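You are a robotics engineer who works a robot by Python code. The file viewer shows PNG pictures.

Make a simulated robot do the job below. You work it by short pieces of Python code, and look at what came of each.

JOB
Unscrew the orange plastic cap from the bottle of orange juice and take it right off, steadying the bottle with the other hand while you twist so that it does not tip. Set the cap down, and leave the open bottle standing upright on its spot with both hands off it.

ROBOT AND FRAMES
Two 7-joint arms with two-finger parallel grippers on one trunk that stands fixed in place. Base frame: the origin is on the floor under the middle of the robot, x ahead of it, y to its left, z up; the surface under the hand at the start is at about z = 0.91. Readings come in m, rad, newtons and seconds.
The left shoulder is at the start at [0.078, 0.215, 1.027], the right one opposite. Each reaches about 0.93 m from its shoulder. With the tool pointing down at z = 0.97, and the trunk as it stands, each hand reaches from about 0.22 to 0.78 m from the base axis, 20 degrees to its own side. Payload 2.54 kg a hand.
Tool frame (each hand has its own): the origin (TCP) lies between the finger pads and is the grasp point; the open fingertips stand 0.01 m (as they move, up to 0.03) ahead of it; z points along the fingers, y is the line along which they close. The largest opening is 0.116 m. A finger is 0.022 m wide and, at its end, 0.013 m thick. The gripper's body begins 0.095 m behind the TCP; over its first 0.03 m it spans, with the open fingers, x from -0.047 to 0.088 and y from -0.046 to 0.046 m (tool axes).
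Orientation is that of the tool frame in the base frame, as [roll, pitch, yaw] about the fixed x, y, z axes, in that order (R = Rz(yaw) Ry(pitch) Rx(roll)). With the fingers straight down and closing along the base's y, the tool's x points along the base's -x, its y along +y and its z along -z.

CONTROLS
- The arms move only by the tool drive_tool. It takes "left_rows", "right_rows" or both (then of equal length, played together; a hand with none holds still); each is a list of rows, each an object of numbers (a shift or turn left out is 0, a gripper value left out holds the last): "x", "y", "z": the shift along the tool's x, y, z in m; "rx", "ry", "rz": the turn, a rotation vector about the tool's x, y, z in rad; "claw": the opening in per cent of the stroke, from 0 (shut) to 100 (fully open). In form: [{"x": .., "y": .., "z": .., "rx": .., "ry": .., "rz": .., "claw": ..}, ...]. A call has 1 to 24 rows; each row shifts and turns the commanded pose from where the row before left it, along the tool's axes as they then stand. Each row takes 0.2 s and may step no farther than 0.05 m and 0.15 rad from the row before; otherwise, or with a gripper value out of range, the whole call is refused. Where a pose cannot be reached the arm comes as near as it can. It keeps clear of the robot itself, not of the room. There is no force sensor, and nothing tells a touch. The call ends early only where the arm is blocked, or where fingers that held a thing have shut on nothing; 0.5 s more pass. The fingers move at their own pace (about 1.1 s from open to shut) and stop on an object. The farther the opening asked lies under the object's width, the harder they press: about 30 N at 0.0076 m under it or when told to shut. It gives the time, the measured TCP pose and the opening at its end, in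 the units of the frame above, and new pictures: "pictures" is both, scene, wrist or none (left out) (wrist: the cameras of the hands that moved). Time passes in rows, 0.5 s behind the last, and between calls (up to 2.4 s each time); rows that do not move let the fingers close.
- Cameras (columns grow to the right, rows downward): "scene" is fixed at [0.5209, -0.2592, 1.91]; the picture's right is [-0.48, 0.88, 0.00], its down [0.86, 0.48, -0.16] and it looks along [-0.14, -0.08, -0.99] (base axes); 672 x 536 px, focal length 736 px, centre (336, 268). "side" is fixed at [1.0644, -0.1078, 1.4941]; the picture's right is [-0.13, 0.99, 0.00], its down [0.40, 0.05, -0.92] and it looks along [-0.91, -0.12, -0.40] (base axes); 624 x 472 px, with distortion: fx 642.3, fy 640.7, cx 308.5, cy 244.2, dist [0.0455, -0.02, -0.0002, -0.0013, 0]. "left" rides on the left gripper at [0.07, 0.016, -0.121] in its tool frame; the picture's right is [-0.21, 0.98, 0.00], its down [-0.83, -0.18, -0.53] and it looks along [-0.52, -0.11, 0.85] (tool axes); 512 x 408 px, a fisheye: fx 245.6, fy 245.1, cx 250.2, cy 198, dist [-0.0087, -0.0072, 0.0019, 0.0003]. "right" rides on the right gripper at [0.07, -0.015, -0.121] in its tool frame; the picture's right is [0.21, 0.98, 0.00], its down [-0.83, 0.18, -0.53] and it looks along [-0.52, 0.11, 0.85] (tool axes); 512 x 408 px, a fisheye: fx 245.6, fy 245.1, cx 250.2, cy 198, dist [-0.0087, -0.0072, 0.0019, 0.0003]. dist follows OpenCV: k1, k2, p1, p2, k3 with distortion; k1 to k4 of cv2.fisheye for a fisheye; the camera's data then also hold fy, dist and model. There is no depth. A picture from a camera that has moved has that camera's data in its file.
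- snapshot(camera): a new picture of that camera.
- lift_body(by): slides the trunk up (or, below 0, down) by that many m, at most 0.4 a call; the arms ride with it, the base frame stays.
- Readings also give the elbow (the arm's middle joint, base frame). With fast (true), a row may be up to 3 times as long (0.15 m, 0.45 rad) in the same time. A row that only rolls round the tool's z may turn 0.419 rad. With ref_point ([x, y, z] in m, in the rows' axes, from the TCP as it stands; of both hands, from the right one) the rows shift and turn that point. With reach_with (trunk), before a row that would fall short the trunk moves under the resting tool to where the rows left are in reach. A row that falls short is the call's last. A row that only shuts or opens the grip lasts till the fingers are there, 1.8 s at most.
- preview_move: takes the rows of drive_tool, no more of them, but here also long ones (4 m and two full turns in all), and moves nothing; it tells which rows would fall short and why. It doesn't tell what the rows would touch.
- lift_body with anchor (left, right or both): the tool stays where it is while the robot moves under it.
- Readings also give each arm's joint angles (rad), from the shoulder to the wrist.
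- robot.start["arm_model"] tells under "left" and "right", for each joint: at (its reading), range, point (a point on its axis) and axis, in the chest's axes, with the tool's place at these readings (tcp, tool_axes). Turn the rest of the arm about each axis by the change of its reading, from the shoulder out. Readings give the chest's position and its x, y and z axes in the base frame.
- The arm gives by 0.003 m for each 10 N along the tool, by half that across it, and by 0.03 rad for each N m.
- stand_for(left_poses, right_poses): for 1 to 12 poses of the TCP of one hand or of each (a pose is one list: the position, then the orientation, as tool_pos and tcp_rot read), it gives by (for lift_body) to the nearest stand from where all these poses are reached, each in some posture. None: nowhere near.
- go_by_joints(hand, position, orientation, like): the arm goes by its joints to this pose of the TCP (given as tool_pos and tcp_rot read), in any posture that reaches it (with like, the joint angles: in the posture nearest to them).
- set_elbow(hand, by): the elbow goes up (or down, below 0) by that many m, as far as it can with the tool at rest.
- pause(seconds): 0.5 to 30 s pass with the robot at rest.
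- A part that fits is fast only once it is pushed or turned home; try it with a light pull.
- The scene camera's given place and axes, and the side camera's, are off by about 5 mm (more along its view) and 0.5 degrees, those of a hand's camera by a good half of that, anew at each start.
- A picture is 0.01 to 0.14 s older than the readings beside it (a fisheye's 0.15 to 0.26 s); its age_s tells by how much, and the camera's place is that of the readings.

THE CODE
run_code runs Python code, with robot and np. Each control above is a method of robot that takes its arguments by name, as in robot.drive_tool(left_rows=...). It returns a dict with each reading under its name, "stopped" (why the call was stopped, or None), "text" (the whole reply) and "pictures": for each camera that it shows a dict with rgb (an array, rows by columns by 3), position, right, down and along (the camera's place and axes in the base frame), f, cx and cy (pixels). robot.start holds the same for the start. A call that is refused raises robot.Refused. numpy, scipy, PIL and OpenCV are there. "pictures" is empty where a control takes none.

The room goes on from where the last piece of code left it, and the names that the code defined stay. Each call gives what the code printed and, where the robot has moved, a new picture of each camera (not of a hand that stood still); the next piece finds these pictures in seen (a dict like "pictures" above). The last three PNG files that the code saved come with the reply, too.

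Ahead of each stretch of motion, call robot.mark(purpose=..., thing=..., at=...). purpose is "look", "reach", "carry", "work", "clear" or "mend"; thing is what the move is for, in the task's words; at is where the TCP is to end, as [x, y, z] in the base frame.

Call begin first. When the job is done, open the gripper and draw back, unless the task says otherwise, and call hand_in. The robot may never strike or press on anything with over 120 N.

Request:
begin()

```text
The code runs in /workdir/runs/start0.
clock: 0.0
left_tool_pos: [0.4809, -0.0035, 1.2556]
left_tcp_rot: [3.141, 0.001, 3.14]
left_grip_width: 0.1161
left_joint angles: [2.637, -0.005, -2.112, 0.803, -0.473, 2.011, -2.388]
left_elbow: [0.257, 0.1957, 1.3288]
right_tool_pos: [0.325, -0.451, 1.2547]
right_tcp_rot: [-3.141, 0.0, 3.141]
right_grip_width: 0.1159
right_joint angles: [2.63, -0.215, 1.539, 1.295, 0.564, 2.011, 1.798]
right_elbow: [0.2495, -0.1586, 1.3299]
trunk travel left (down, up): [-0.264, 0.026]
chest position: [0.047, -0.0007, 1.0273]
chest axes: [[1.0, 0.0, 0.0], [0.0, 1.0, 0.0], [0.0, 0.0, 1.0]]
at 0 s; pictures: scene, right, left, side
```

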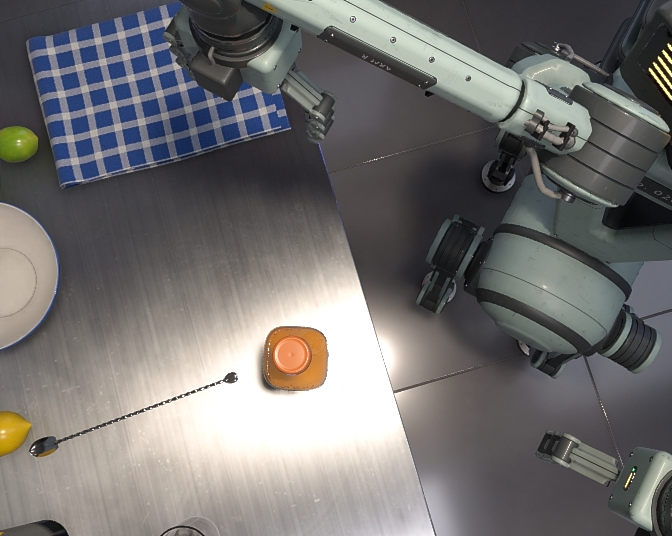

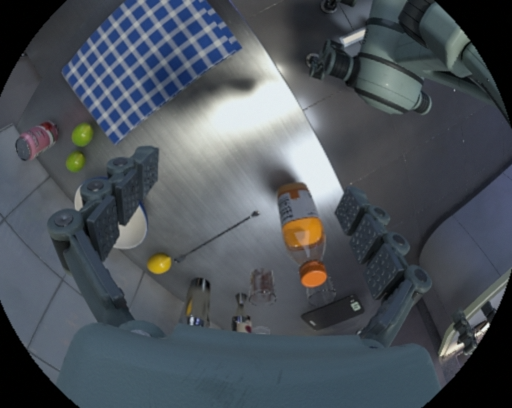

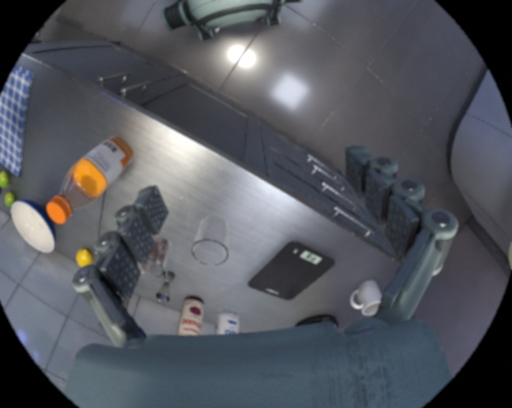

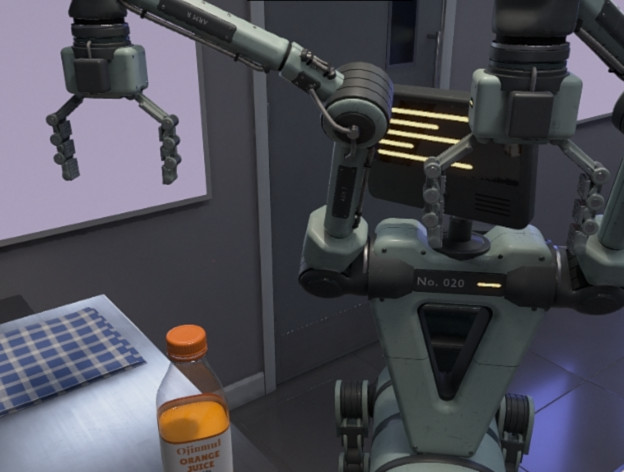

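```python
import json, cv2
from PIL import Image
S=robot.start
print(S.keys())
print(json.dumps(S['arm_model'],indent=0,default=lambda o:np.array(o).tolist()).replace('\n',' '))
for k,p in S['pictures'].items():
    print(k,{a:(b if a!='rgb' else b.shape) for a,b in p.items()})
def save(p,name,box=None,s=2):
    im=Image.fromarray(p['rgb'])
    if box: im=im.crop(box)
    im=im.resize((int(im.width*s),int(im.height*s)),Image.LANCZOS); im.save(name)
P=S['pictures']
save(P['scene'],'a.png',(240,300,360,420),8)
save(P['side'],'b.png',(130,310,260,472),6)
save(P['right'],'c.png',(250,165,360,305),7)
```

```text
dict_keys(['stopped', 'text', 'clock', 'left_tool_pos', 'left_tcp_rot', 'left_grip_width', 'left_joint angles', 'left_elbow', 'right_tool_pos', 'right_tcp_rot', 'right_grip_width', 'right_joint angles', 'right_elbow', 'trunk travel left (down, up)', 'chest position', 'chest axes', 'pictures', 'arm_model'])
{ "left": { "at": [ 2.63702, -0.00524, -2.11272, 0.80233, -0.47316, 2.00992, -2.38691 ], "range": [ [ -1.15192, 2.96706 ], [ -0.40143, 2.56563 ], [ -2.56563, 2.56563 ], [ 0.03491, 2.51327 ], [ -2.86234, 2.86234 ], [ -2.00713, 2.00713 ], [ -3.00197, 3.00197 ] ], "point": [ [ 0.03, 0.1506, 0.0 ], [ 0.03, 0.215, 0.0 ], [ 0.0808, 0.2144, 0.0919 ], [ 0.2082, 0.196, 0.3013 ], [ 0.2806, 0.1404, 0.3638 ], [ 0.433, -0.0028, 0.4624 ], [ 0.433, -0.0028, 0.4074 ] ], "axis": [ [ 0.0, -1.0, 0.0 ], [ -0.8754, 0.0, 0.4834 ], [ -0.4834, 0.0052, -0.8754 ], [ 0.7513, 0.5157, -0.4118 ], [ -0.659, 0.6196, -0.4264 ], [ 0.6848, 0.7287, 0.0005 ], [ -0.0013, 0.0006, 1.0 ] ], "slides": [ false, false, false, false, false, false, false ], "tcp": [ 0.4333, -0.0029, 0.2274 ], "tool_axes": [ [ -1.0, -0.0004, -0.0013 ], [ -0.0004, 1.0, -0.0006 ], [ 0.0013, -0.0006, -1.0 ] ] }, "right": { "at": [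 2.62951, -0.2145, 1.53886, 1.29503, 0.56392, 2.00992, 1.79804 ], "range": [ [ -1.15192, 2.96706 ], [ -0.40143, 2.56563 ], [ -2.56563, 2.56563 ], [ 0.03491, 2.51327 ], [ -2.86234, 2.86234 ], [ -2.00713, 2.00713 ], [ -3.00197, 3.00197 ] ], "point": [ [ 0.03, -0.1506, 0.0 ], [ 0.03, -0.215, 0.0 ], [ 0.0803, -0.1927, 0.0894 ], [ 0.1991, -0.16, 0.3021 ], [ 0.2301, -0.2466, 0.3637 ], [ 0.2773, -0.4504, 0.462 ], [ 0.2773, -0.4504, 0.407 ] ], "axis": [ [ 0.0, -1.0, 0.0 ], [ 0.8717, 0.0, -0.49 ], [ 0.4788, 0.2128, 0.8517 ], [ 0.8746, -0.0311, -0.4839 ], [ 0.2039, -0.8818, 0.4253 ], [ 0.9743, 0.2253, -0.0001 ], [ -0.0001, -0.0002, -1.0 ] ], "slides": [ false, false, false, false, false, false, false ], "tcp": [ 0.2772, -0.4505, 0.227 ], "tool_axes": [ [ -1.0, 0.0, 0.0001 ], [ 0.0, 1.0, -0.0002 ], [ -0.0001, -0.0002, -1.0 ] ] } }
scene {'position': array([ 0.5209, -0.2592,  1.91  ]), 'right': array([-0.4835,  0.8754,  0.    ]), 'down': array([ 0.8645,  0.4775, -0.1567]), 'along': array([-0.1372, -0.0758, -0.9876]), 'f': 736.3, 'cx': 336.0, 'cy': 268.0, 'age_s': 0.095, 'rgb': (536, 672, 3)}
right {'position': array([ 0.2559, -0.4656,  1.3741]), 'right': array([-0.2152,  0.9766,  0.0017]), 'down': array([0.8252, 0.1808, 0.5352]), 'along': array([ 0.5223,  0.1166, -0.8447]), 'f': 245.6, 'cx': 250.2, 'cy': 198.0, 'fy': 245.1, 'dist': array([-0.0087, -0.0072,  0.0019,  0.0003]), 'model': 'fisheye', 'age_s': 0.213, 'rgb': (408, 512, 3)}
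left {'position': array([0.4107, 0.0145, 1.374 ]), 'right': array([2.143e-01, 9.768e-01, 5.000e-04]), 'down': array([ 0.8249, -0.1813,  0.5354]), 'along': array([ 0.523 , -0.1144, -0.8446]), 'f': 245.6, 'cx': 250.2, 'cy': 198.0, 'fy': 245.1, 'dist': array([-0.0087, -0.0072,  0.0019,  0.0003]), 'model': 'fisheye', 'age_s': 0.232, 'rgb': (408, 512, 3)}
side {'position': array([ 1.0644, -0.1078,  1.4941]), 'right': array([-0.1342,  0.991 ,  0.    ]), 'down': array([ 0.3964,  0.0537, -0.9165]), 'along': array([-0.9082, -0.123 , -0.4   ]), 'f': 642.3, 'cx': 308.5, 'cy': 244.2, 'fy': 640.7, 'dist': array([ 0.0455, -0.02  , -0.0002, -0.0013,  0.    ]), 'model': 'radial', 'age_s': 0.093, 'rgb': (472, 624, 3)}
at 0 s; pictures: a.png, b.png, c.png
```

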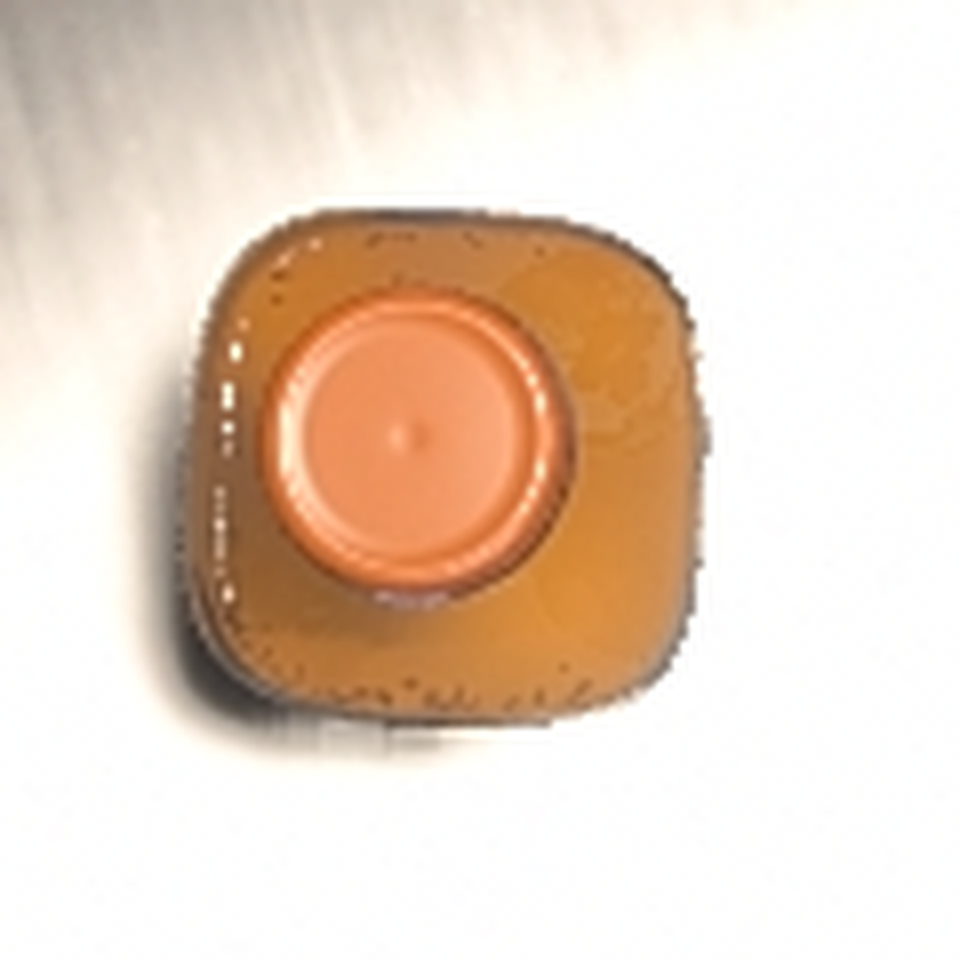

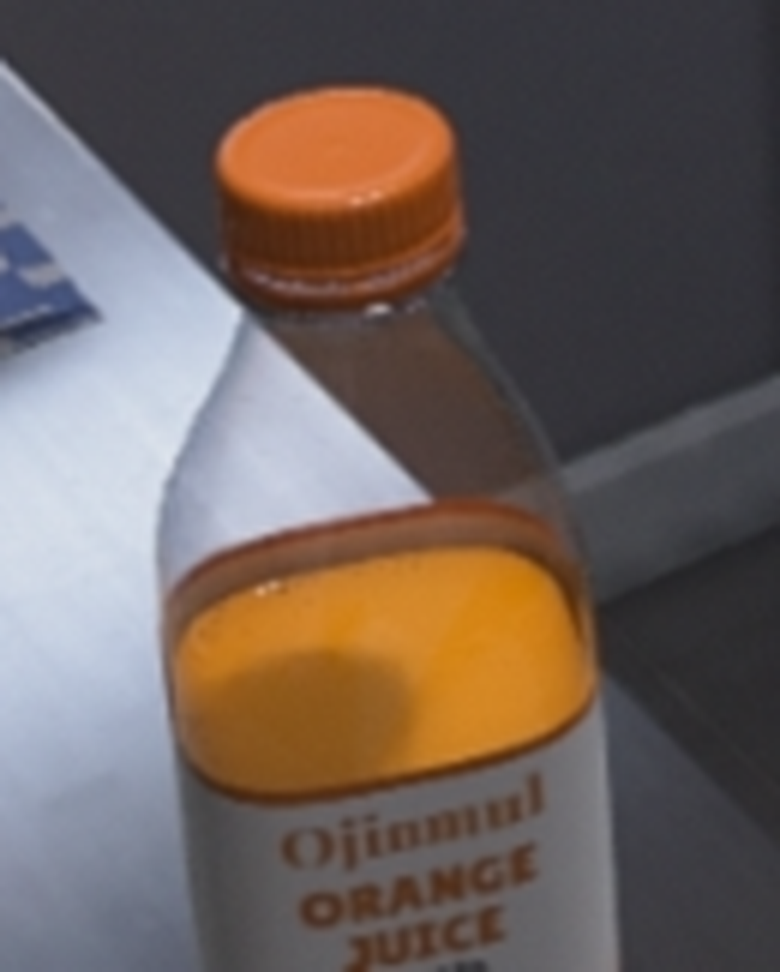

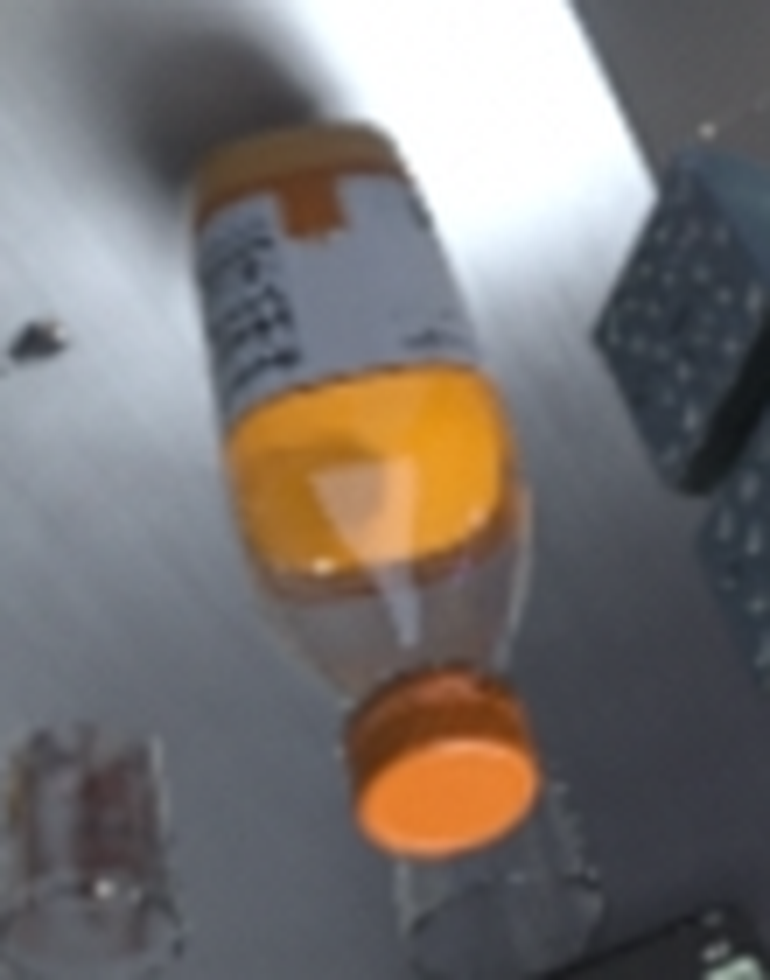

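```python
def K(p): return np.array([[p['f'],0,p['cx']],[0,p.get('fy',p['f']),p['cy']],[0,0,1.]])
def Rm(p): return np.array([p['right'],p['down'],p['along']]).T
def ray(p,u,v):
    pt=np.array([[[u,v]]],float)
    m=p.get('model')
    if m=='fisheye': x=cv2.fisheye.undistortPoints(pt,K(p),np.array(p['dist']))[0,0]
    elif m: x=cv2.undistortPoints(pt,K(p),np.array(p['dist']))[0,0]
    else: x=np.array([(u-p['cx'])/p['f'],(v-p['cy'])/p['f']])
    d=Rm(p)@np.array([x[0],x[1],1]); return np.array(p['position']),d/np.linalg.norm(d)
def proj(p,X):
    X=np.atleast_2d(X); Xc=(X-p['position'])@Rm(p)
    m=p.get('model')
    if m=='fisheye': return cv2.fisheye.projectPoints(Xc[None].astype(float),np.zeros(3),np.zeros(3),K(p),np.array(p['dist']))[0].reshape(-1,2)
    return cv2.projectPoints(Xc,np.zeros(3),np.zeros(3),K(p),np.array(p['dist']) if m else None)[0].reshape(-1,2)
def tri(rs):
    A=np.zeros((3,3));b=np.zeros(3)
    for o,d in rs:
        M=np.eye(3)-np.outer(d,d);A+=M;b+=M@o
    X=np.linalg.solve(A,b)
    return X,[np.linalg.norm(np.cross(X-o,d)).round(4) for o,d in rs]
def onz(p,u,v,z):
    o,d=ray(p,u,v); return o+d*(z-o[2])/d[2]
np.set_printoptions(precision=4,suppress=True)
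def pix(box,s,u,v): return box[0]+u/s-0.5, box[1]+v/s-0.5
r1=ray(P['scene'],*pix((240,300),8,412,437))
r2=ray(P['side'],*pix((130,310),6,337,143))
r3=ray(P['right'],*pix((250,165),7,448,798))
print(tri([r1,r2]),tri([r1,r3]),tri([r2,r3]),tri([r1,r2,r3]))
save(P['left'],'a.png',(30,120,150,240),7)
save(P['left'],'b.png',None,2)
save(P['right'],'c.png',None,2)
for n,uv in dict(e1=(322,155),e2=(435,530),spoon1=(231,378),spoon2=(40,447),cloth1=(289,128),cloth2=(62,186),bowl=(59,270),lemon=(15,432),glass=(190,530)).items():
    print(n,onz(P['scene'],*uv,0.91))
```

```text
(array([ 0.5151, -0.3126,  1.1439]), [np.float64(0.0026), np.float64(0.0026)]) (array([ 0.515 , -0.3133,  1.1486]), [np.float64(0.0018), np.float64(0.0018)]) (array([ 0.5173, -0.3094,  1.1455]), [np.float64(0.0004), np.float64(0.0004)]) (array([ 0.516 , -0.3117,  1.1458]), [np.float64(0.0033), np.float64(0.0024), np.float64(0.0014)])
e1 [ 0.2504 -0.4312  0.91  ]
e2 [ 0.6219 -0.0562  0.91  ]
spoon1 [ 0.5811 -0.3871  0.91  ]
spoon2 [ 0.7815 -0.563   0.91  ]
cloth1 [ 0.2383 -0.4915  0.91  ]
cloth2 [ 0.4657 -0.7279  0.91  ]
bowl [ 0.5685 -0.6679  0.91  ]
lemon [ 0.7812 -0.6026  0.91  ]
glass [ 0.7761 -0.3354  0.91  ]
at 0 s; pictures: a.png, b.png, c.png
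```

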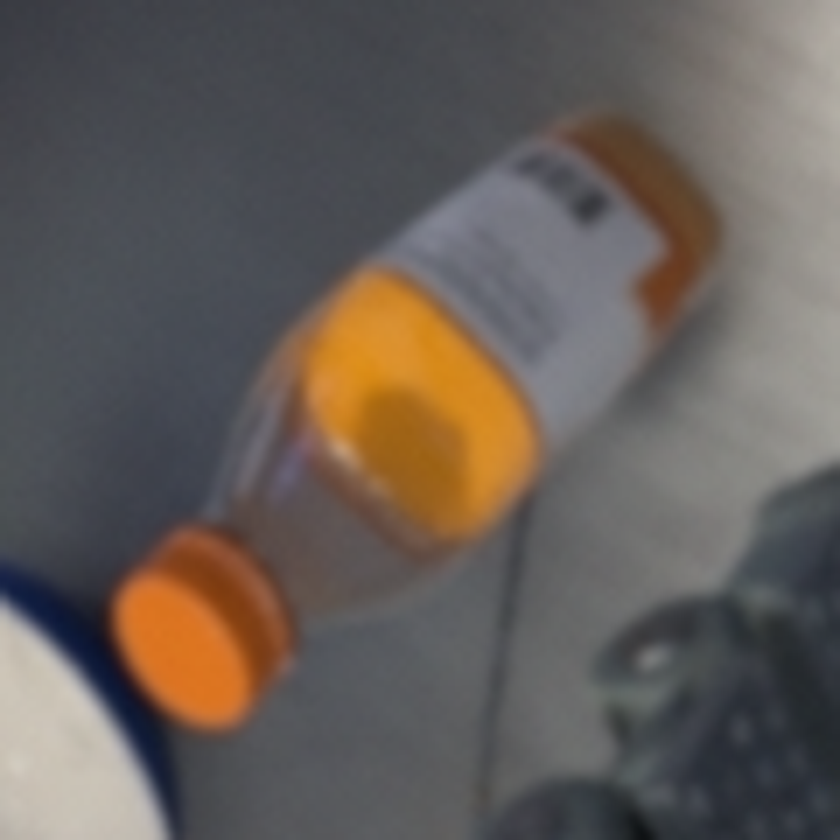

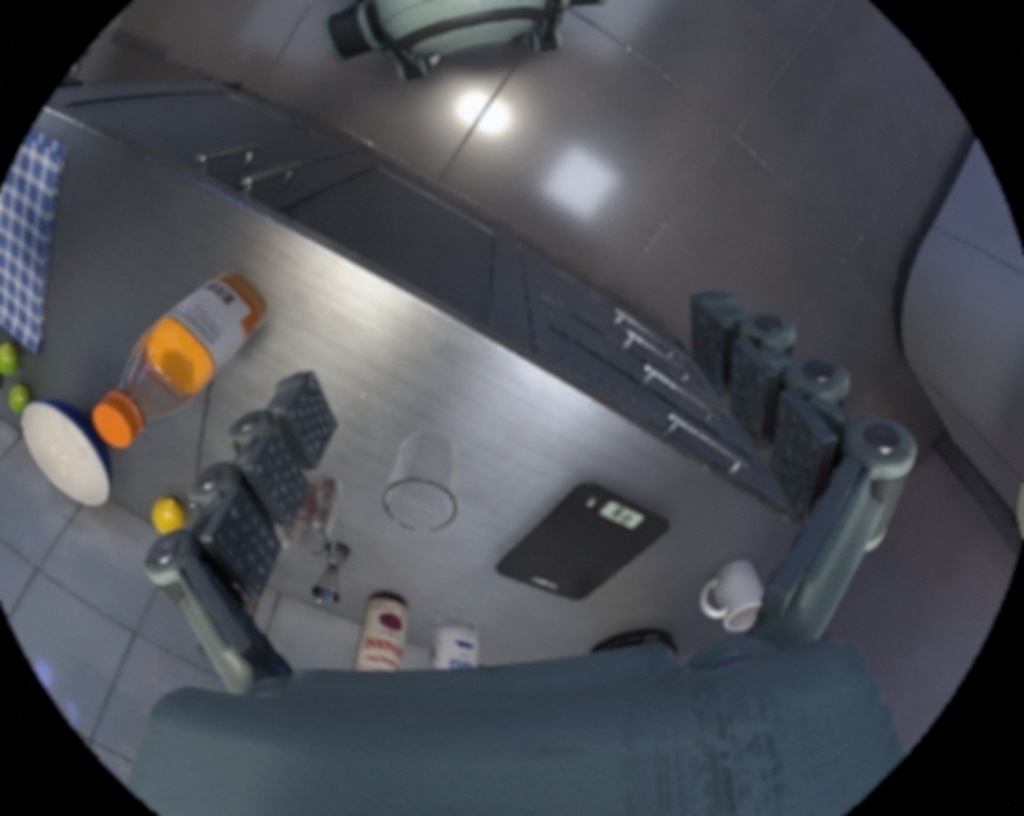

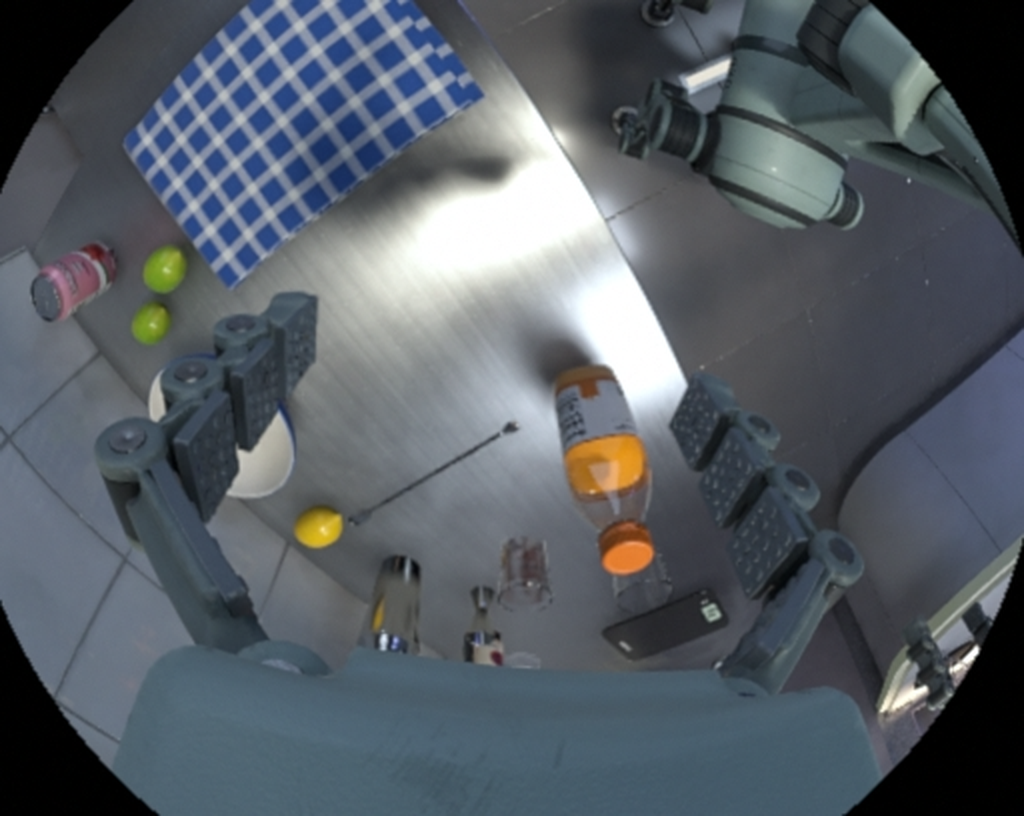

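```python
r4=ray(P['left'],*pix((30,120),7,182,648))
print(tri([r1,r2,r3,r4]),tri([r3,r4]),tri([r2,r3,r4]))
C=tri([r1,r2,r3,r4])[0]
# average several snapshots for less grain
def avg(cam,n=5):
    ims=[]
    for i in range(n):
        r=robot.snapshot(camera=cam); p=r['pictures'][cam]; ims.append(p['rgb'].astype(float))
    p=dict(p); p['rgb']=np.mean(ims,0).round().astype(np.uint8); return p,r
ps,r=avg('side',1); print(r['text'])
from PIL import ImageDraw
def over(p,name,box,s,curves=(),pts=(),gamma=1.0):
    a=(255*(p['rgb']/255.)**gamma).astype(np.uint8)
    im=Image.fromarray(a).crop(box); im=im.resize((im.width*s,im.height*s),Image.BICUBIC)
    d=ImageDraw.Draw(im)
    for c in curves:
        q=(proj(p,np.array(c))+0.5-np.array(box[:2]))*s
        d.line([tuple(x) for x in q],fill=(0,255,0),width=1)
    for c in pts:
        x,y=((proj(p,np.array(c))+0.5-np.array(box[:2]))*s)[0]
        d.ellipse((x-3,y-3,x+3,y+3),outline=(255,0,0))
    if name: im.save(name)
    return im
T=np.array(S['right_tool_pos']); TL=np.array(S['left_tool_pos'])
over(P['side'],'a.png',(35,30,195,200),6,pts=[T,T+[0,.058,0],T+[0,-.058,0],T+[0,.058,-.01],T+[0,-.058,-.01],T+[0,0,.095]],gamma=.7)
over(P['side'],'b.png',(410,60,624,270),5,pts=[TL,TL+[0,.058,0],TL+[0,-.058,0],TL+[0,.058,-.01],TL+[0,-.058,-.01],TL+[0,0,.095]],gamma=.6)
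```

```text
(array([ 0.5157, -0.3114,  1.1447]), [np.float64(0.0036), np.float64(0.0017), np.float64(0.0021), np.float64(0.0019)]) (array([ 0.5158, -0.3098,  1.1449]), [np.float64(0.0016), np.float64(0.0016)]) (array([ 0.5159, -0.3097,  1.1448]), [np.float64(0.0002), np.float64(0.0016), np.float64(0.0015)])
taken
at 0 s; pictures: a.png, b.png
```

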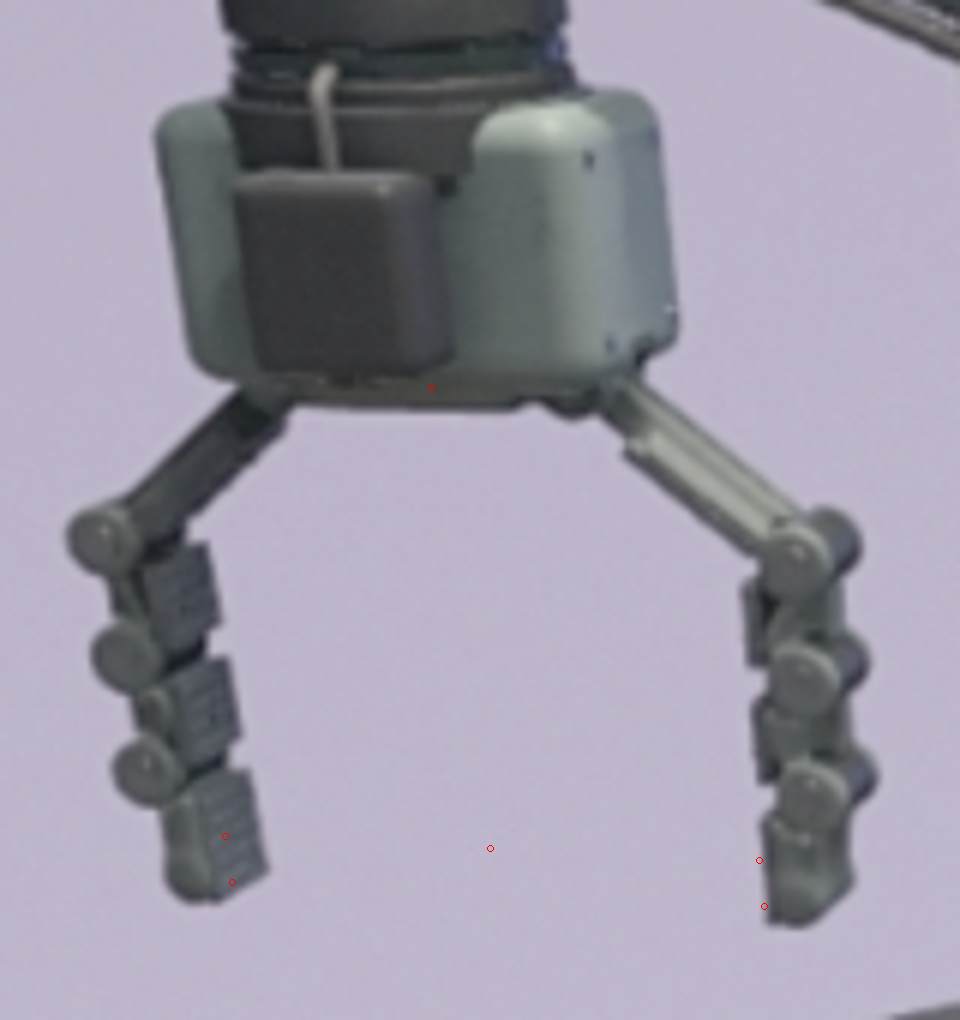

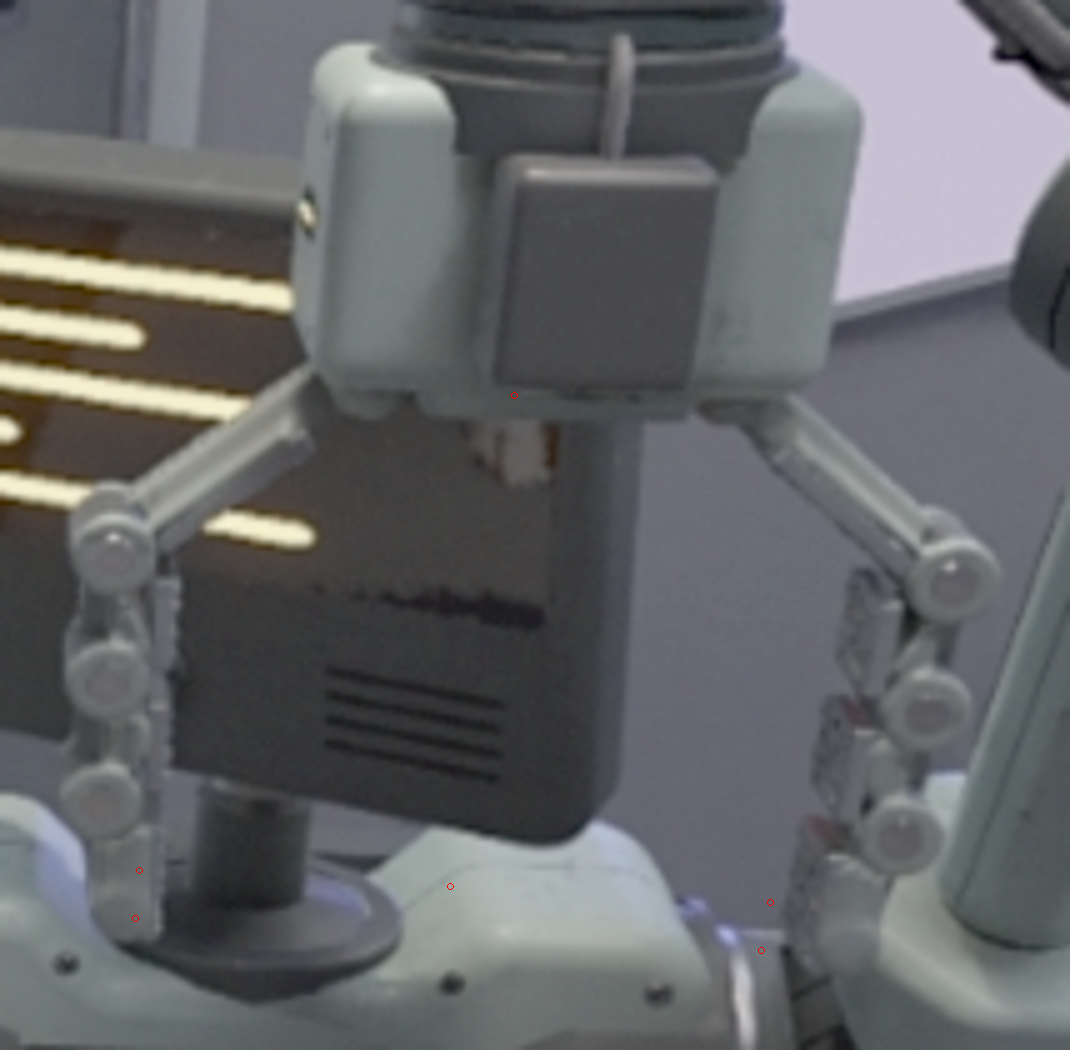

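```python
def circ(c,r,z,n=60):
    t=np.linspace(0,2*np.pi,n); return np.c_[c[0]+r*np.cos(t),c[1]+r*np.sin(t),np.full(n,z)]
def sq(c,a,yaw,z,e=4.0,n=120):
    t=np.linspace(0,2*np.pi,n); r=a/(np.abs(np.cos(t))**e+np.abs(np.sin(t))**e)**(1/e)
    return np.c_[c[0]+r*np.cos(t+yaw),c[1]+r*np.sin(t+yaw),np.full(n,z)]
# body outline from the scene picture
a=P['scene']['rgb'].astype(int)
big=cv2.resize(P['scene']['rgb'][315:400,250:340],None,fx=8,fy=8,interpolation=cv2.INTER_CUBIC).astype(int)
m=((big[...,0]-big[...,2])>35).astype(np.uint8)
m=cv2.morphologyEx(m,cv2.MORPH_CLOSE,np.ones((25,25)))
cn=max(cv2.findContours(m,cv2.RETR_EXTERNAL,cv2.CHAIN_APPROX_NONE)[0],key=len)[:,0]
pts=np.array([onz(P['scene'],250+(u+.5)/8-.5,315+(v+.5)/8-.5,1.06) for u,v in cn[::5]])
from scipy.optimize import least_squares
def res(x):
    d=pts[:,:2]-x[:2]; t=np.arctan2(d[:,1],d[:,0])-x[3]
    return np.hypot(*d.T)-x[2]/(np.abs(np.cos(t))**x[4]+np.abs(np.sin(t))**x[4])**(1/x[4])
f=least_squares(res,[.515,-.314,.035,.46,4],loss='soft_l1',f_scale=.0005); print(f.x,np.degrees(f.x[3]),np.std(f.fun))
yawB=f.x[3]
def model(c,top):
    return [circ(c,.0200,top-.001),circ(c,.0205,top-.018),sq(c,.0365,yawB,1.055),sq(c,.0365,yawB,0.92),sq(c,.0365,yawB,0.99)]
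def near(r,X): return r[0]+r[1]*((X-r[0])@r[1])
ims=[]
for cam,r,box,s in (('side',r2,(130,310,260,472),6),('right',r3,(250,165,360,305),7),('left',r4,(30,120,150,240),7)):
    c=near(r,C); over(P[cam],cam+'.png',box,s,curves=model(c,c[2]))
```

```text
[ 0.5167 -0.3153  0.0367  0.4564  3.2168] 26.149281741950016 0.000518013539688721
at 0 s; pictures: side.png, right.png, left.png
```

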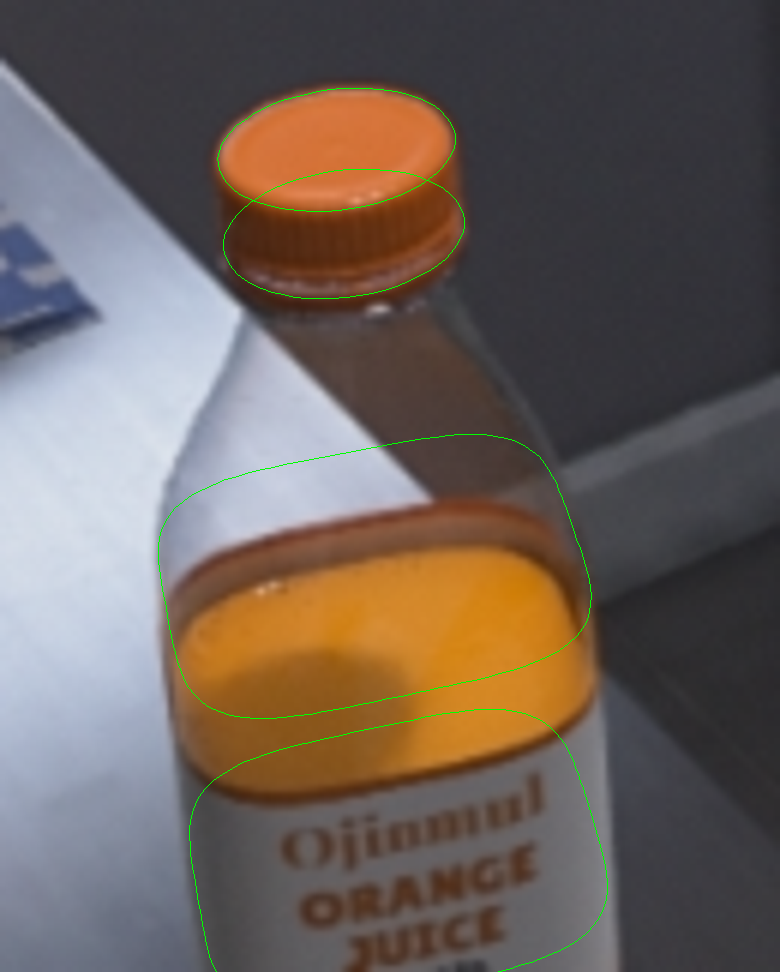

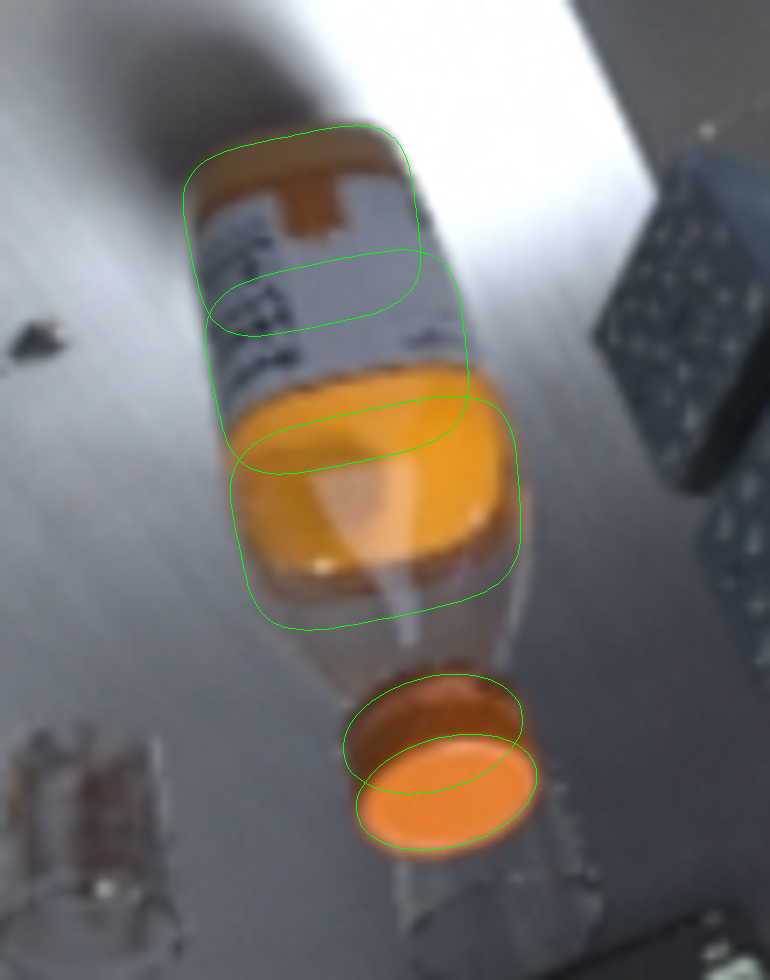

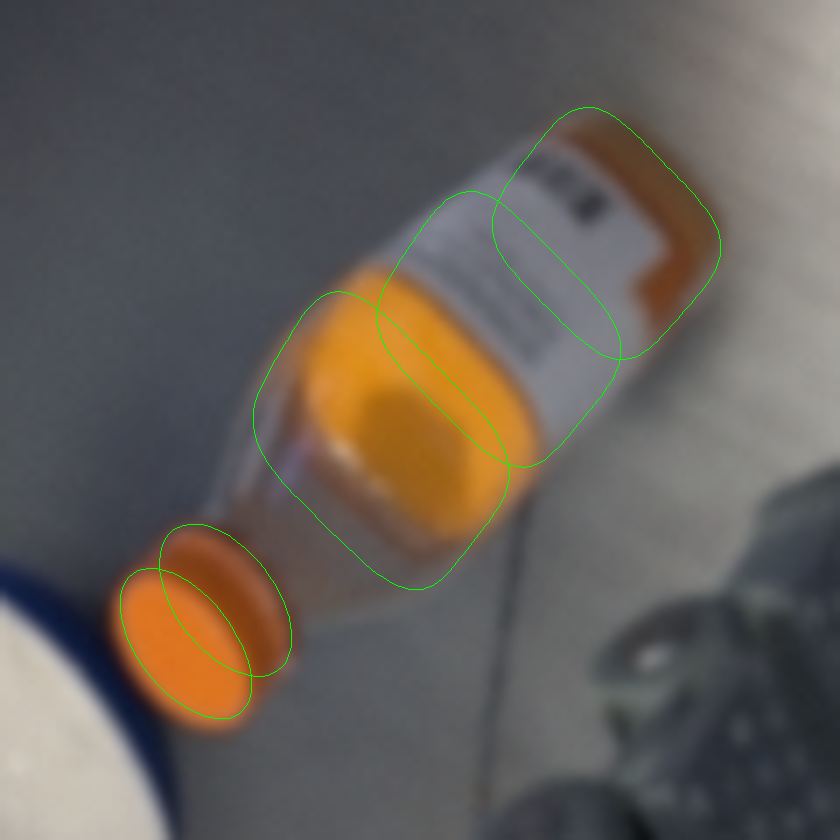

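```python
from scipy.spatial.transform import Rotation as Ro, Slerp
AM=S['arm_model']; CH=np.array(S['chest position'])
def fk(h,q,ch=None,full=False):
    m=AM[h]; ch=CH if ch is None else ch
    R=np.eye(3);t=np.zeros(3);ps=[]
    for i in range(7):
        p=np.array(m['point'][i]);a=np.array(m['axis'][i]);a=a/np.linalg.norm(a)
        ps.append(R@p+t+ch)
        Ri=Ro.from_rotvec(a*(q[i]-m['at'][i])).as_matrix()
        t=R@(p-Ri@p)+t;R=R@Ri
    pos=R@np.array(m['tcp'])+t+ch; Rt=R@np.array(m['tool_axes']).T
    return (pos,Rt,ps) if full else (pos,Rt)
def ik(h,pos,R,q0,w=0.003,ch=None):
    rg=np.array(AM[h]['range']); q0=np.clip(q0,rg[:,0]+1e-4,rg[:,1]-1e-4)
    def f(q):
        p,Rr=fk(h,q,ch); return np.r_[p-pos,0.3*Ro.from_matrix(Rr@R.T).as_rotvec(),w*(q-q0)]
    s=least_squares(f,q0,bounds=(rg[:,0],rg[:,1])); return s.x,np.linalg.norm(s.fun[:6])
B=np.array([0.516,-0.3105]); TOP=1.145
dA=np.array([np.cos(yawB-np.pi/2),np.sin(yawB-np.pi/2),0])
def Rside(up,pitch=0):
    z=dA*np.cos(pitch)+np.array([0,0,-np.sin(pitch)]); x=up*(dA*np.sin(pitch)+np.array([0,0,np.cos(pitch)]))
    return np.c_[x,np.cross(z,x),z]
R0=np.diag([-1.,1,-1])
def Rdown(a): return Ro.from_euler('z',a).as_matrix()@R0
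qL=np.array(S['left_joint angles']);qR=np.array(S['right_joint angles'])
rng=np.random.default_rng(0)
for up in (1,-1):
    print('up',up, np.degrees(Ro.from_matrix(Rside(up)@R0.T).magnitude()))
    for q0 in [qL,np.array([0.5,0.3,0,1.5,0,0,0]),np.array([1.5,0.5,-1.5,1.5,0,0,0]),np.array([1.5,0.5,-1.5,1.5,0,0,-2])]:
        q,e=ik('left',np.r_[B,1.01],Rside(up),q0); print(q,round(e,4),fk('left',q,full=True)[2][3])
for z in (1.163,1.2,1.22):
  for a in (-1.0,0,2,4):
    q,e=ik('right',np.r_[B,z],Rdown(a),qR-np.r_[np.zeros(6),a]); print(z,a,q,round(e,4),fk('right',q,full=True)[2][3])
```

```text
up 1 136.08385658535818
[ 1.5591  0.1322 -1.608   1.802  -0.0761 -0.5565 -1.5049] 0.0002 [0.4265 0.2406 1.0224]
[ 0.666  -0.2494 -0.778   1.802  -2.6776  0.8265 -0.0086] 0.0002 [0.2956 0.1143 0.7721]
[ 1.9243  0.0541 -1.952   1.8024 -0.3412 -0.6407 -0.8331] 0.0001 [0.4084 0.2147 1.1416]
[ 1.3869  0.1246 -1.4456  1.8023  0.0724 -0.5568 -1.8377] 0.0 [0.4213 0.2381 0.9658]
up -1 106.2389757908014
[ 1.1266  0.0583 -1.2004  1.8023 -2.8623  0.6065 -2.335 ] 0.0002 [0.3966 0.2161 0.8832]
[ 0.7039 -0.2125 -0.8127  1.8023  0.4583 -0.8022  0.0584] 0.0 [0.3069 0.1263 0.7777]
[ 1.0832  0.041  -1.1605  1.8022  0.3063 -0.6194  0.7281] 0.0001 [0.3903 0.2103 0.8701]
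[ 2.5061 -0.3934 -2.4786  1.8025 -0.45   -0.959  -3.002 ] 0.0001 [0.2788 0.0687 1.2743]
1.163 -1.0 [ 2.2482 -0.4014  1.5199  1.3052  1.0395  2.0071  3.002 ] 0.0521 [ 0.3335 -0.0973  1.2349]
1.163 0 [ 2.5236 -0.4014  2.0097  1.2528  0.7562  1.849   2.3716] 0.0001 [ 0.2747 -0.0956  1.2907]
1.163 2 [ 2.5246 -0.4014  2.0108  1.2535  0.7552  1.8484  0.3718] 0.0001 [ 0.2744 -0.0956  1.2909]
1.163 4 [ 2.5233 -0.4014  2.0087  1.253   0.7565  1.8492 -1.6291] 0.0001 [ 0.2747 -0.0956  1.2907]
1.2 -1.0 [ 2.3156 -0.4014  1.5418  1.2689  0.9957  2.0071  3.002 ] 0.0605 [ 0.3192 -0.0973  1.2514]
1.2 0 [ 2.4464 -0.3779  1.813   1.1157  0.8651  2.0071  2.3444] 0.0 [ 0.2936 -0.1046  1.2795]
1.2 2 [ 2.4465 -0.3782  1.8126  1.1165  0.865   2.0071  0.3438] 0.0 [ 0.2936 -0.1045  1.2795]
1.2 4 [ 2.4463 -0.3778  1.8126  1.1159  0.8651  2.0071 -1.6562] 0.0 [ 0.2937 -0.1046  1.2795]
1.22 -1.0 [ 2.3486 -0.4014  1.5511  1.2488  0.9754  2.0071  3.002 ] 0.0667 [ 0.3118 -0.0973  1.2591]
1.22 0 [ 2.5225 -0.322   1.942   1.0304  0.7754  2.0071  2.4249] 0.0001 [ 0.279  -0.1226  1.2983]
1.22 2 [ 2.5226 -0.3224  1.9415  1.0312  0.7754  2.0071  0.4243] 0.0001 [ 0.2789 -0.1225  1.2983]
1.22 4 [ 2.5224 -0.3219  1.9415  1.0306  0.7754  2.0071 -1.5756] 0.0001 [ 0.279  -0.1226  1.2983]
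at 0 s; pictures: none, as the robot has not moved
```

```python
def Rof(r,h): return Ro.from_euler('xyz',r[h+'_tcp_rot']).as_matrix()
cmd={h:(np.array(S[h+'_tool_pos']),R0.copy()) for h in ('left','right')}
def prof(n,ramp=3):
    v=np.array([min(1,(i+1)/(ramp+1),(n-i)/(ramp+1)) for i in range(n)]); return np.cumsum(v)/v.sum()
def rows(start,poses,claws=None):
    p,R=start;out=[]
    for i,(p2,R2) in enumerate(poses):
        d=R.T@(p2-p);w=Ro.from_matrix(R.T@R2).as_rotvec()
        r={k:round(float(v),6) for k,v in zip(('x','y','z','rx','ry','rz'),np.r_[d,w])}
        if claws is not None and claws[i] is not None: r['claw']=float(claws[i])
        out.append(r);p,R=p2,R2
    return out
def bez(ctrl,s):
    c=[np.array(x,float) for x in ctrl]
    while len(c)>1: c=[(1-s)*a+s*b for a,b in zip(c[:-1],c[1:])]
    return c[0]
def slerp(Ra,Rb,s): return Ra@Ro.from_rotvec(Ro.from_matrix(Ra.T@Rb).as_rotvec()*s).as_matrix()
def show(r):
    print('t',r['clock'],'stopped',r['stopped'],'chest',r['chest position'])
    for h in ('left','right'):
        print(h,r[h+'_tool_pos'],'err',np.array(r[h+'_tool_pos'])-cmd[h][0],'rot err',Ro.from_matrix(Rof(r,h)@cmd[h][1].T).as_rotvec(),'w',r[h+'_grip_width'],'\n   q',r[h+'_joint angles'],'elbow',r[h+'_elbow'])
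ZG=1.005
RL=Rside(1); preL=np.r_[B,ZG]-0.085*dA
n=20; ss=prof(n)
posesL=[(bez([cmd['left'][0],preL-0.10*dA+[0,0,0.02],preL],s),slerp(R0,RL,s)) for s in ss]
a0=-0.45
hov=np.r_[B,1.200]
posesR=[(bez([cmd['right'][0],np.r_[B,1.225]+[-.02,-.015,0],hov],s),Rdown(a0*s)) for s in ss]
rl=rows(cmd['left'],posesL); rr=rows(cmd['right'],posesR,[100-45*s for s in ss])
pv=robot.preview_move(left_rows=rl,right_rows=rr); print(pv['text']); print({k:v for k,v in pv.items() if k not in('text','pictures')})
q=qL.copy()
for p,R in posesL:
    q,e=ik('left',p,R,q); ps=fk('left',q,full=True)[2]; print(p,q.round(2),round(e,4),ps[3].round(2),ps[5].round(2))
q=qR.copy()
for p,R in posesR[::3]+posesR[-1:]:
    q,e=ik('right',p,R,q); print(p,q.round(2),round(e,4))
print('glass',onz(P['left'],214,228,.91),'glass2',onz(P['right'],262,277,.91))
```

```text
every row is in reach
{'stopped': None, 'every row is in reach': ''}
[ 0.4796 -0.0076  1.2489] [ 2.63  0.01 -2.11  0.83 -0.45  1.99 -2.35] 0.0 [0.26 0.2  1.33] [ 0.48 -0.    1.48]
[ 0.477  -0.0158  1.2357] [ 2.63  0.03 -2.11  0.89 -0.41  1.93 -2.27] 0.0 [0.26 0.21 1.33] [0.49 0.   1.47]
[ 0.4734 -0.028   1.2165] [ 2.62  0.07 -2.11  0.99 -0.35  1.84 -2.17] 0.0 [0.26 0.22 1.33] [0.49 0.   1.45]
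[ 0.4692 -0.0438  1.1923] [ 2.61  0.13 -2.11  1.11 -0.28  1.7  -2.06] 0.0 [0.26 0.24 1.32] [0.5  0.01 1.42]
[ 0.4656 -0.0594  1.1696] [ 2.6   0.17 -2.12  1.22 -0.22  1.56 -1.97] 0.0 [0.27 0.26 1.32] [0.5  0.02 1.39]
[ 0.4627 -0.0745  1.1483] [ 2.58  0.22 -2.13  1.33 -0.16  1.42 -1.89] 0.0 [0.27 0.27 1.31] [0.5  0.03 1.36]
[ 0.4603 -0.0893  1.1284] [ 2.56  0.26 -2.14  1.43 -0.11  1.27 -1.83] 0.0 [0.27 0.29 1.31] [0.5  0.03 1.33]
[ 0.4586 -0.1038  1.11  ] [ 2.54  0.3  -2.15  1.53 -0.07  1.11 -1.78] 0.0 [0.28 0.3  1.3 ] [0.5  0.04 1.29]
[ 0.4575 -0.1179  1.0931] [ 2.51  0.33 -2.15  1.62 -0.02  0.95 -1.74] 0.0 [0.28 0.31 1.29] [0.49 0.04 1.26]
[ 0.4571 -0.1316  1.0776] [ 2.48  0.36 -2.15  1.71  0.03  0.79 -1.72] 0.0 [0.29 0.32 1.28] [0.48 0.05 1.23]
[ 0.4573 -0.145   1.0636] [ 2.43  0.39 -2.13  1.79  0.08  0.63 -1.71] 0.0 [0.3  0.33 1.27] [0.47 0.05 1.2 ]
[ 0.4581 -0.1581  1.0511] [ 2.36  0.42 -2.1   1.87  0.13  0.46 -1.71] 0.0 [0.31 0.34 1.25] [0.46 0.05 1.16]
[ 0.4595 -0.1708  1.04  ] [ 2.27  0.44 -2.05  1.93  0.17  0.29 -1.71] 0.0 [0.33 0.35 1.23] [0.45 0.04 1.13]
[ 0.4615 -0.1831  1.0303] [ 2.15  0.46 -1.97  1.99  0.19  0.12 -1.72] 0.0 [0.35 0.35 1.2 ] [0.44 0.04 1.1 ]
[ 0.4642 -0.1951  1.0222] [ 2.    0.47 -1.88  2.03  0.18 -0.06 -1.71] 0.0 [0.37 0.36 1.16] [0.43 0.03 1.08]
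[ 0.4675 -0.2067  1.0154] [ 1.85  0.46 -1.77  2.06  0.13 -0.23 -1.69] 0.0 [0.39 0.35 1.11] [0.41 0.02 1.05]
[ 0.4715 -0.218   1.0102] [ 1.7   0.43 -1.68  2.08  0.06 -0.4  -1.64] 0.0 [0.4  0.34 1.07] [0.4  0.   1.03]
[ 0.4748 -0.2262  1.0072] [ 1.6   0.39 -1.63  2.09 -0.01 -0.51 -1.6 ] 0.0 [0.41 0.33 1.04] [ 0.39 -0.01  1.02]
[ 0.4773 -0.2315  1.0056] [ 1.54  0.37 -1.6   2.09 -0.05 -0.59 -1.58] 0.0 [0.41 0.32 1.02] [ 0.38 -0.02  1.01]
[ 0.4785 -0.2342  1.005 ] [ 1.51  0.35 -1.59  2.09 -0.07 -0.62 -1.56] 0.0 [0.41 0.32 1.01] [ 0.38 -0.02  1.01]
[ 0.33   -0.4473  1.2538] [ 2.64 -0.22  1.56  1.29  0.56  2.01  1.83] 0.0
[ 0.372  -0.4165  1.2461] [ 2.61 -0.27  1.65  1.28  0.61  2.01  2.01] 0.0
[ 0.4198 -0.3814  1.236 ] [ 2.58 -0.32  1.74  1.24  0.67  2.01  2.24] 0.0
[ 0.4582 -0.3531  1.2262] [ 2.55 -0.34  1.8   1.19  0.73  2.01  2.43] 0.0
[ 0.4873 -0.3318  1.2167] [ 2.51 -0.35  1.83  1.15  0.78  2.01  2.59] 0.0
[ 0.5069 -0.3173  1.2075] [ 2.48 -0.37  1.83  1.12  0.83  2.01  2.72] 0.0
[ 0.5154 -0.311   1.2007] [ 2.46 -0.37  1.83  1.11  0.85  2.    2.79] 0.0
[ 0.516  -0.3105  1.2   ] [ 2.45 -0.38  1.83  1.12  0.86  2.    2.8 ] 0.0
glass [ 0.7644 -0.154   0.91  ] glass2 [ 0.8052 -0.3081  0.91  ]
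at 0 s; pictures: scene, side
```

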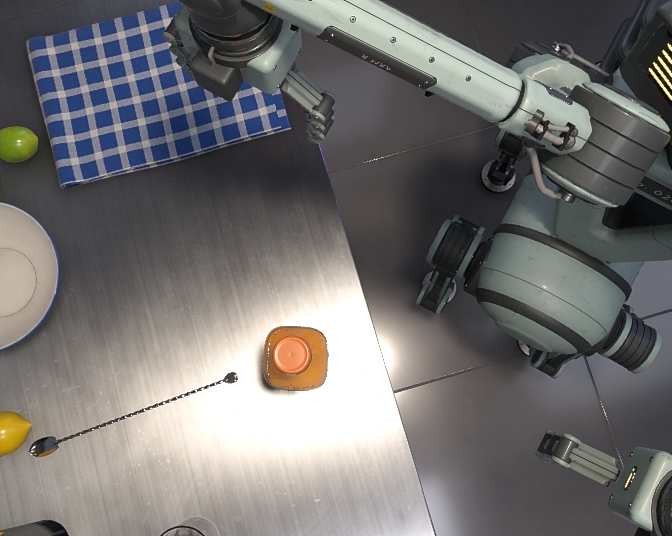

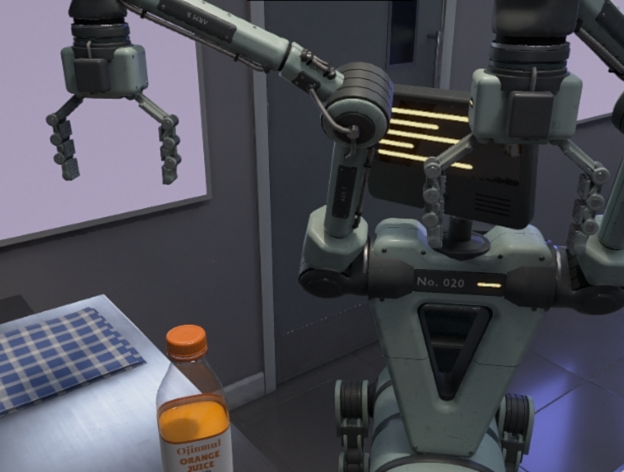

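```python
def drive(L=None,R=None,cl=None,cr=None,pictures=None,**kw):
    a={}
    if L is not None: a['left_rows']=rows(cmd['left'],L,cl)
    if R is not None: a['right_rows']=rows(cmd['right'],R,cr)
    if pictures: a['pictures']=pictures
    r=robot.drive_tool(**a,**kw)
    if L is not None: cmd['left']=L[-1]
    if R is not None: cmd['right']=R[-1]
    show(r)
    if r['stopped']: print(r['text'])
    return r
robot.mark(purpose='reach',thing='bottle of orange juice',at=[float(B[0]),float(B[1]),ZG])
r=drive(posesL,posesR,cr=[100-45*s for s in ss])
print(r['text'])
```

```text
t 4.5 stopped None chest [0.047, -0.0007, 1.0277]
left [0.4807, -0.2334, 1.0048] err [ 0.0022  0.0008 -0.0002] rot err [-0.0037  0.001   0.0028] w 0.1161 
   q [1.468, 0.347, -1.548, 2.089, -0.044, -0.628, -1.628] elbow [0.4133, 0.3138, 0.9912]
right [0.5158, -0.3094, 1.2] err [-0.0002  0.0011  0.    ] rot err [-0.0005  0.0003  0.0024] w 0.064 
   q [2.503, -0.363, 1.922, 1.119, 0.792, 1.965, 2.833] elbow [0.2839, -0.1095, 1.2919]
clock: 4.5
left_tool_pos: [0.4807, -0.2334, 1.0048]
left_tcp_rot: [0.726, -1.567, 1.304]
left_grip_width: 0.1161
left_joint angles: [1.468, 0.347, -1.548, 2.089, -0.044, -0.628, -1.628]
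left_elbow: [0.4133, 0.3138, 0.9912]
right_tool_pos: [0.5158, -0.3094, 1.2]
right_tcp_rot: [-3.141, 0.0, 2.694]
right_grip_width: 0.064
right_joint angles: [2.503, -0.363, 1.922, 1.119, 0.792, 1.965, 2.833]
right_elbow: [0.2839, -0.1095, 1.2919]
left joints allow a turn about the tool's z of: [3.142, -6.283]
right joints allow a turn about the tool's z of: [0.175, -6.109]
trunk travel left (down, up): [-0.264, 0.026]
chest position: [0.047, -0.0007, 1.0277]
chest axes: [[1.0, 0.0, 0.0001], [0.0, 1.0, 0.0], [-0.0001, 0.0, 1.0]]
at 4 s; pictures: scene, right, left, side
```

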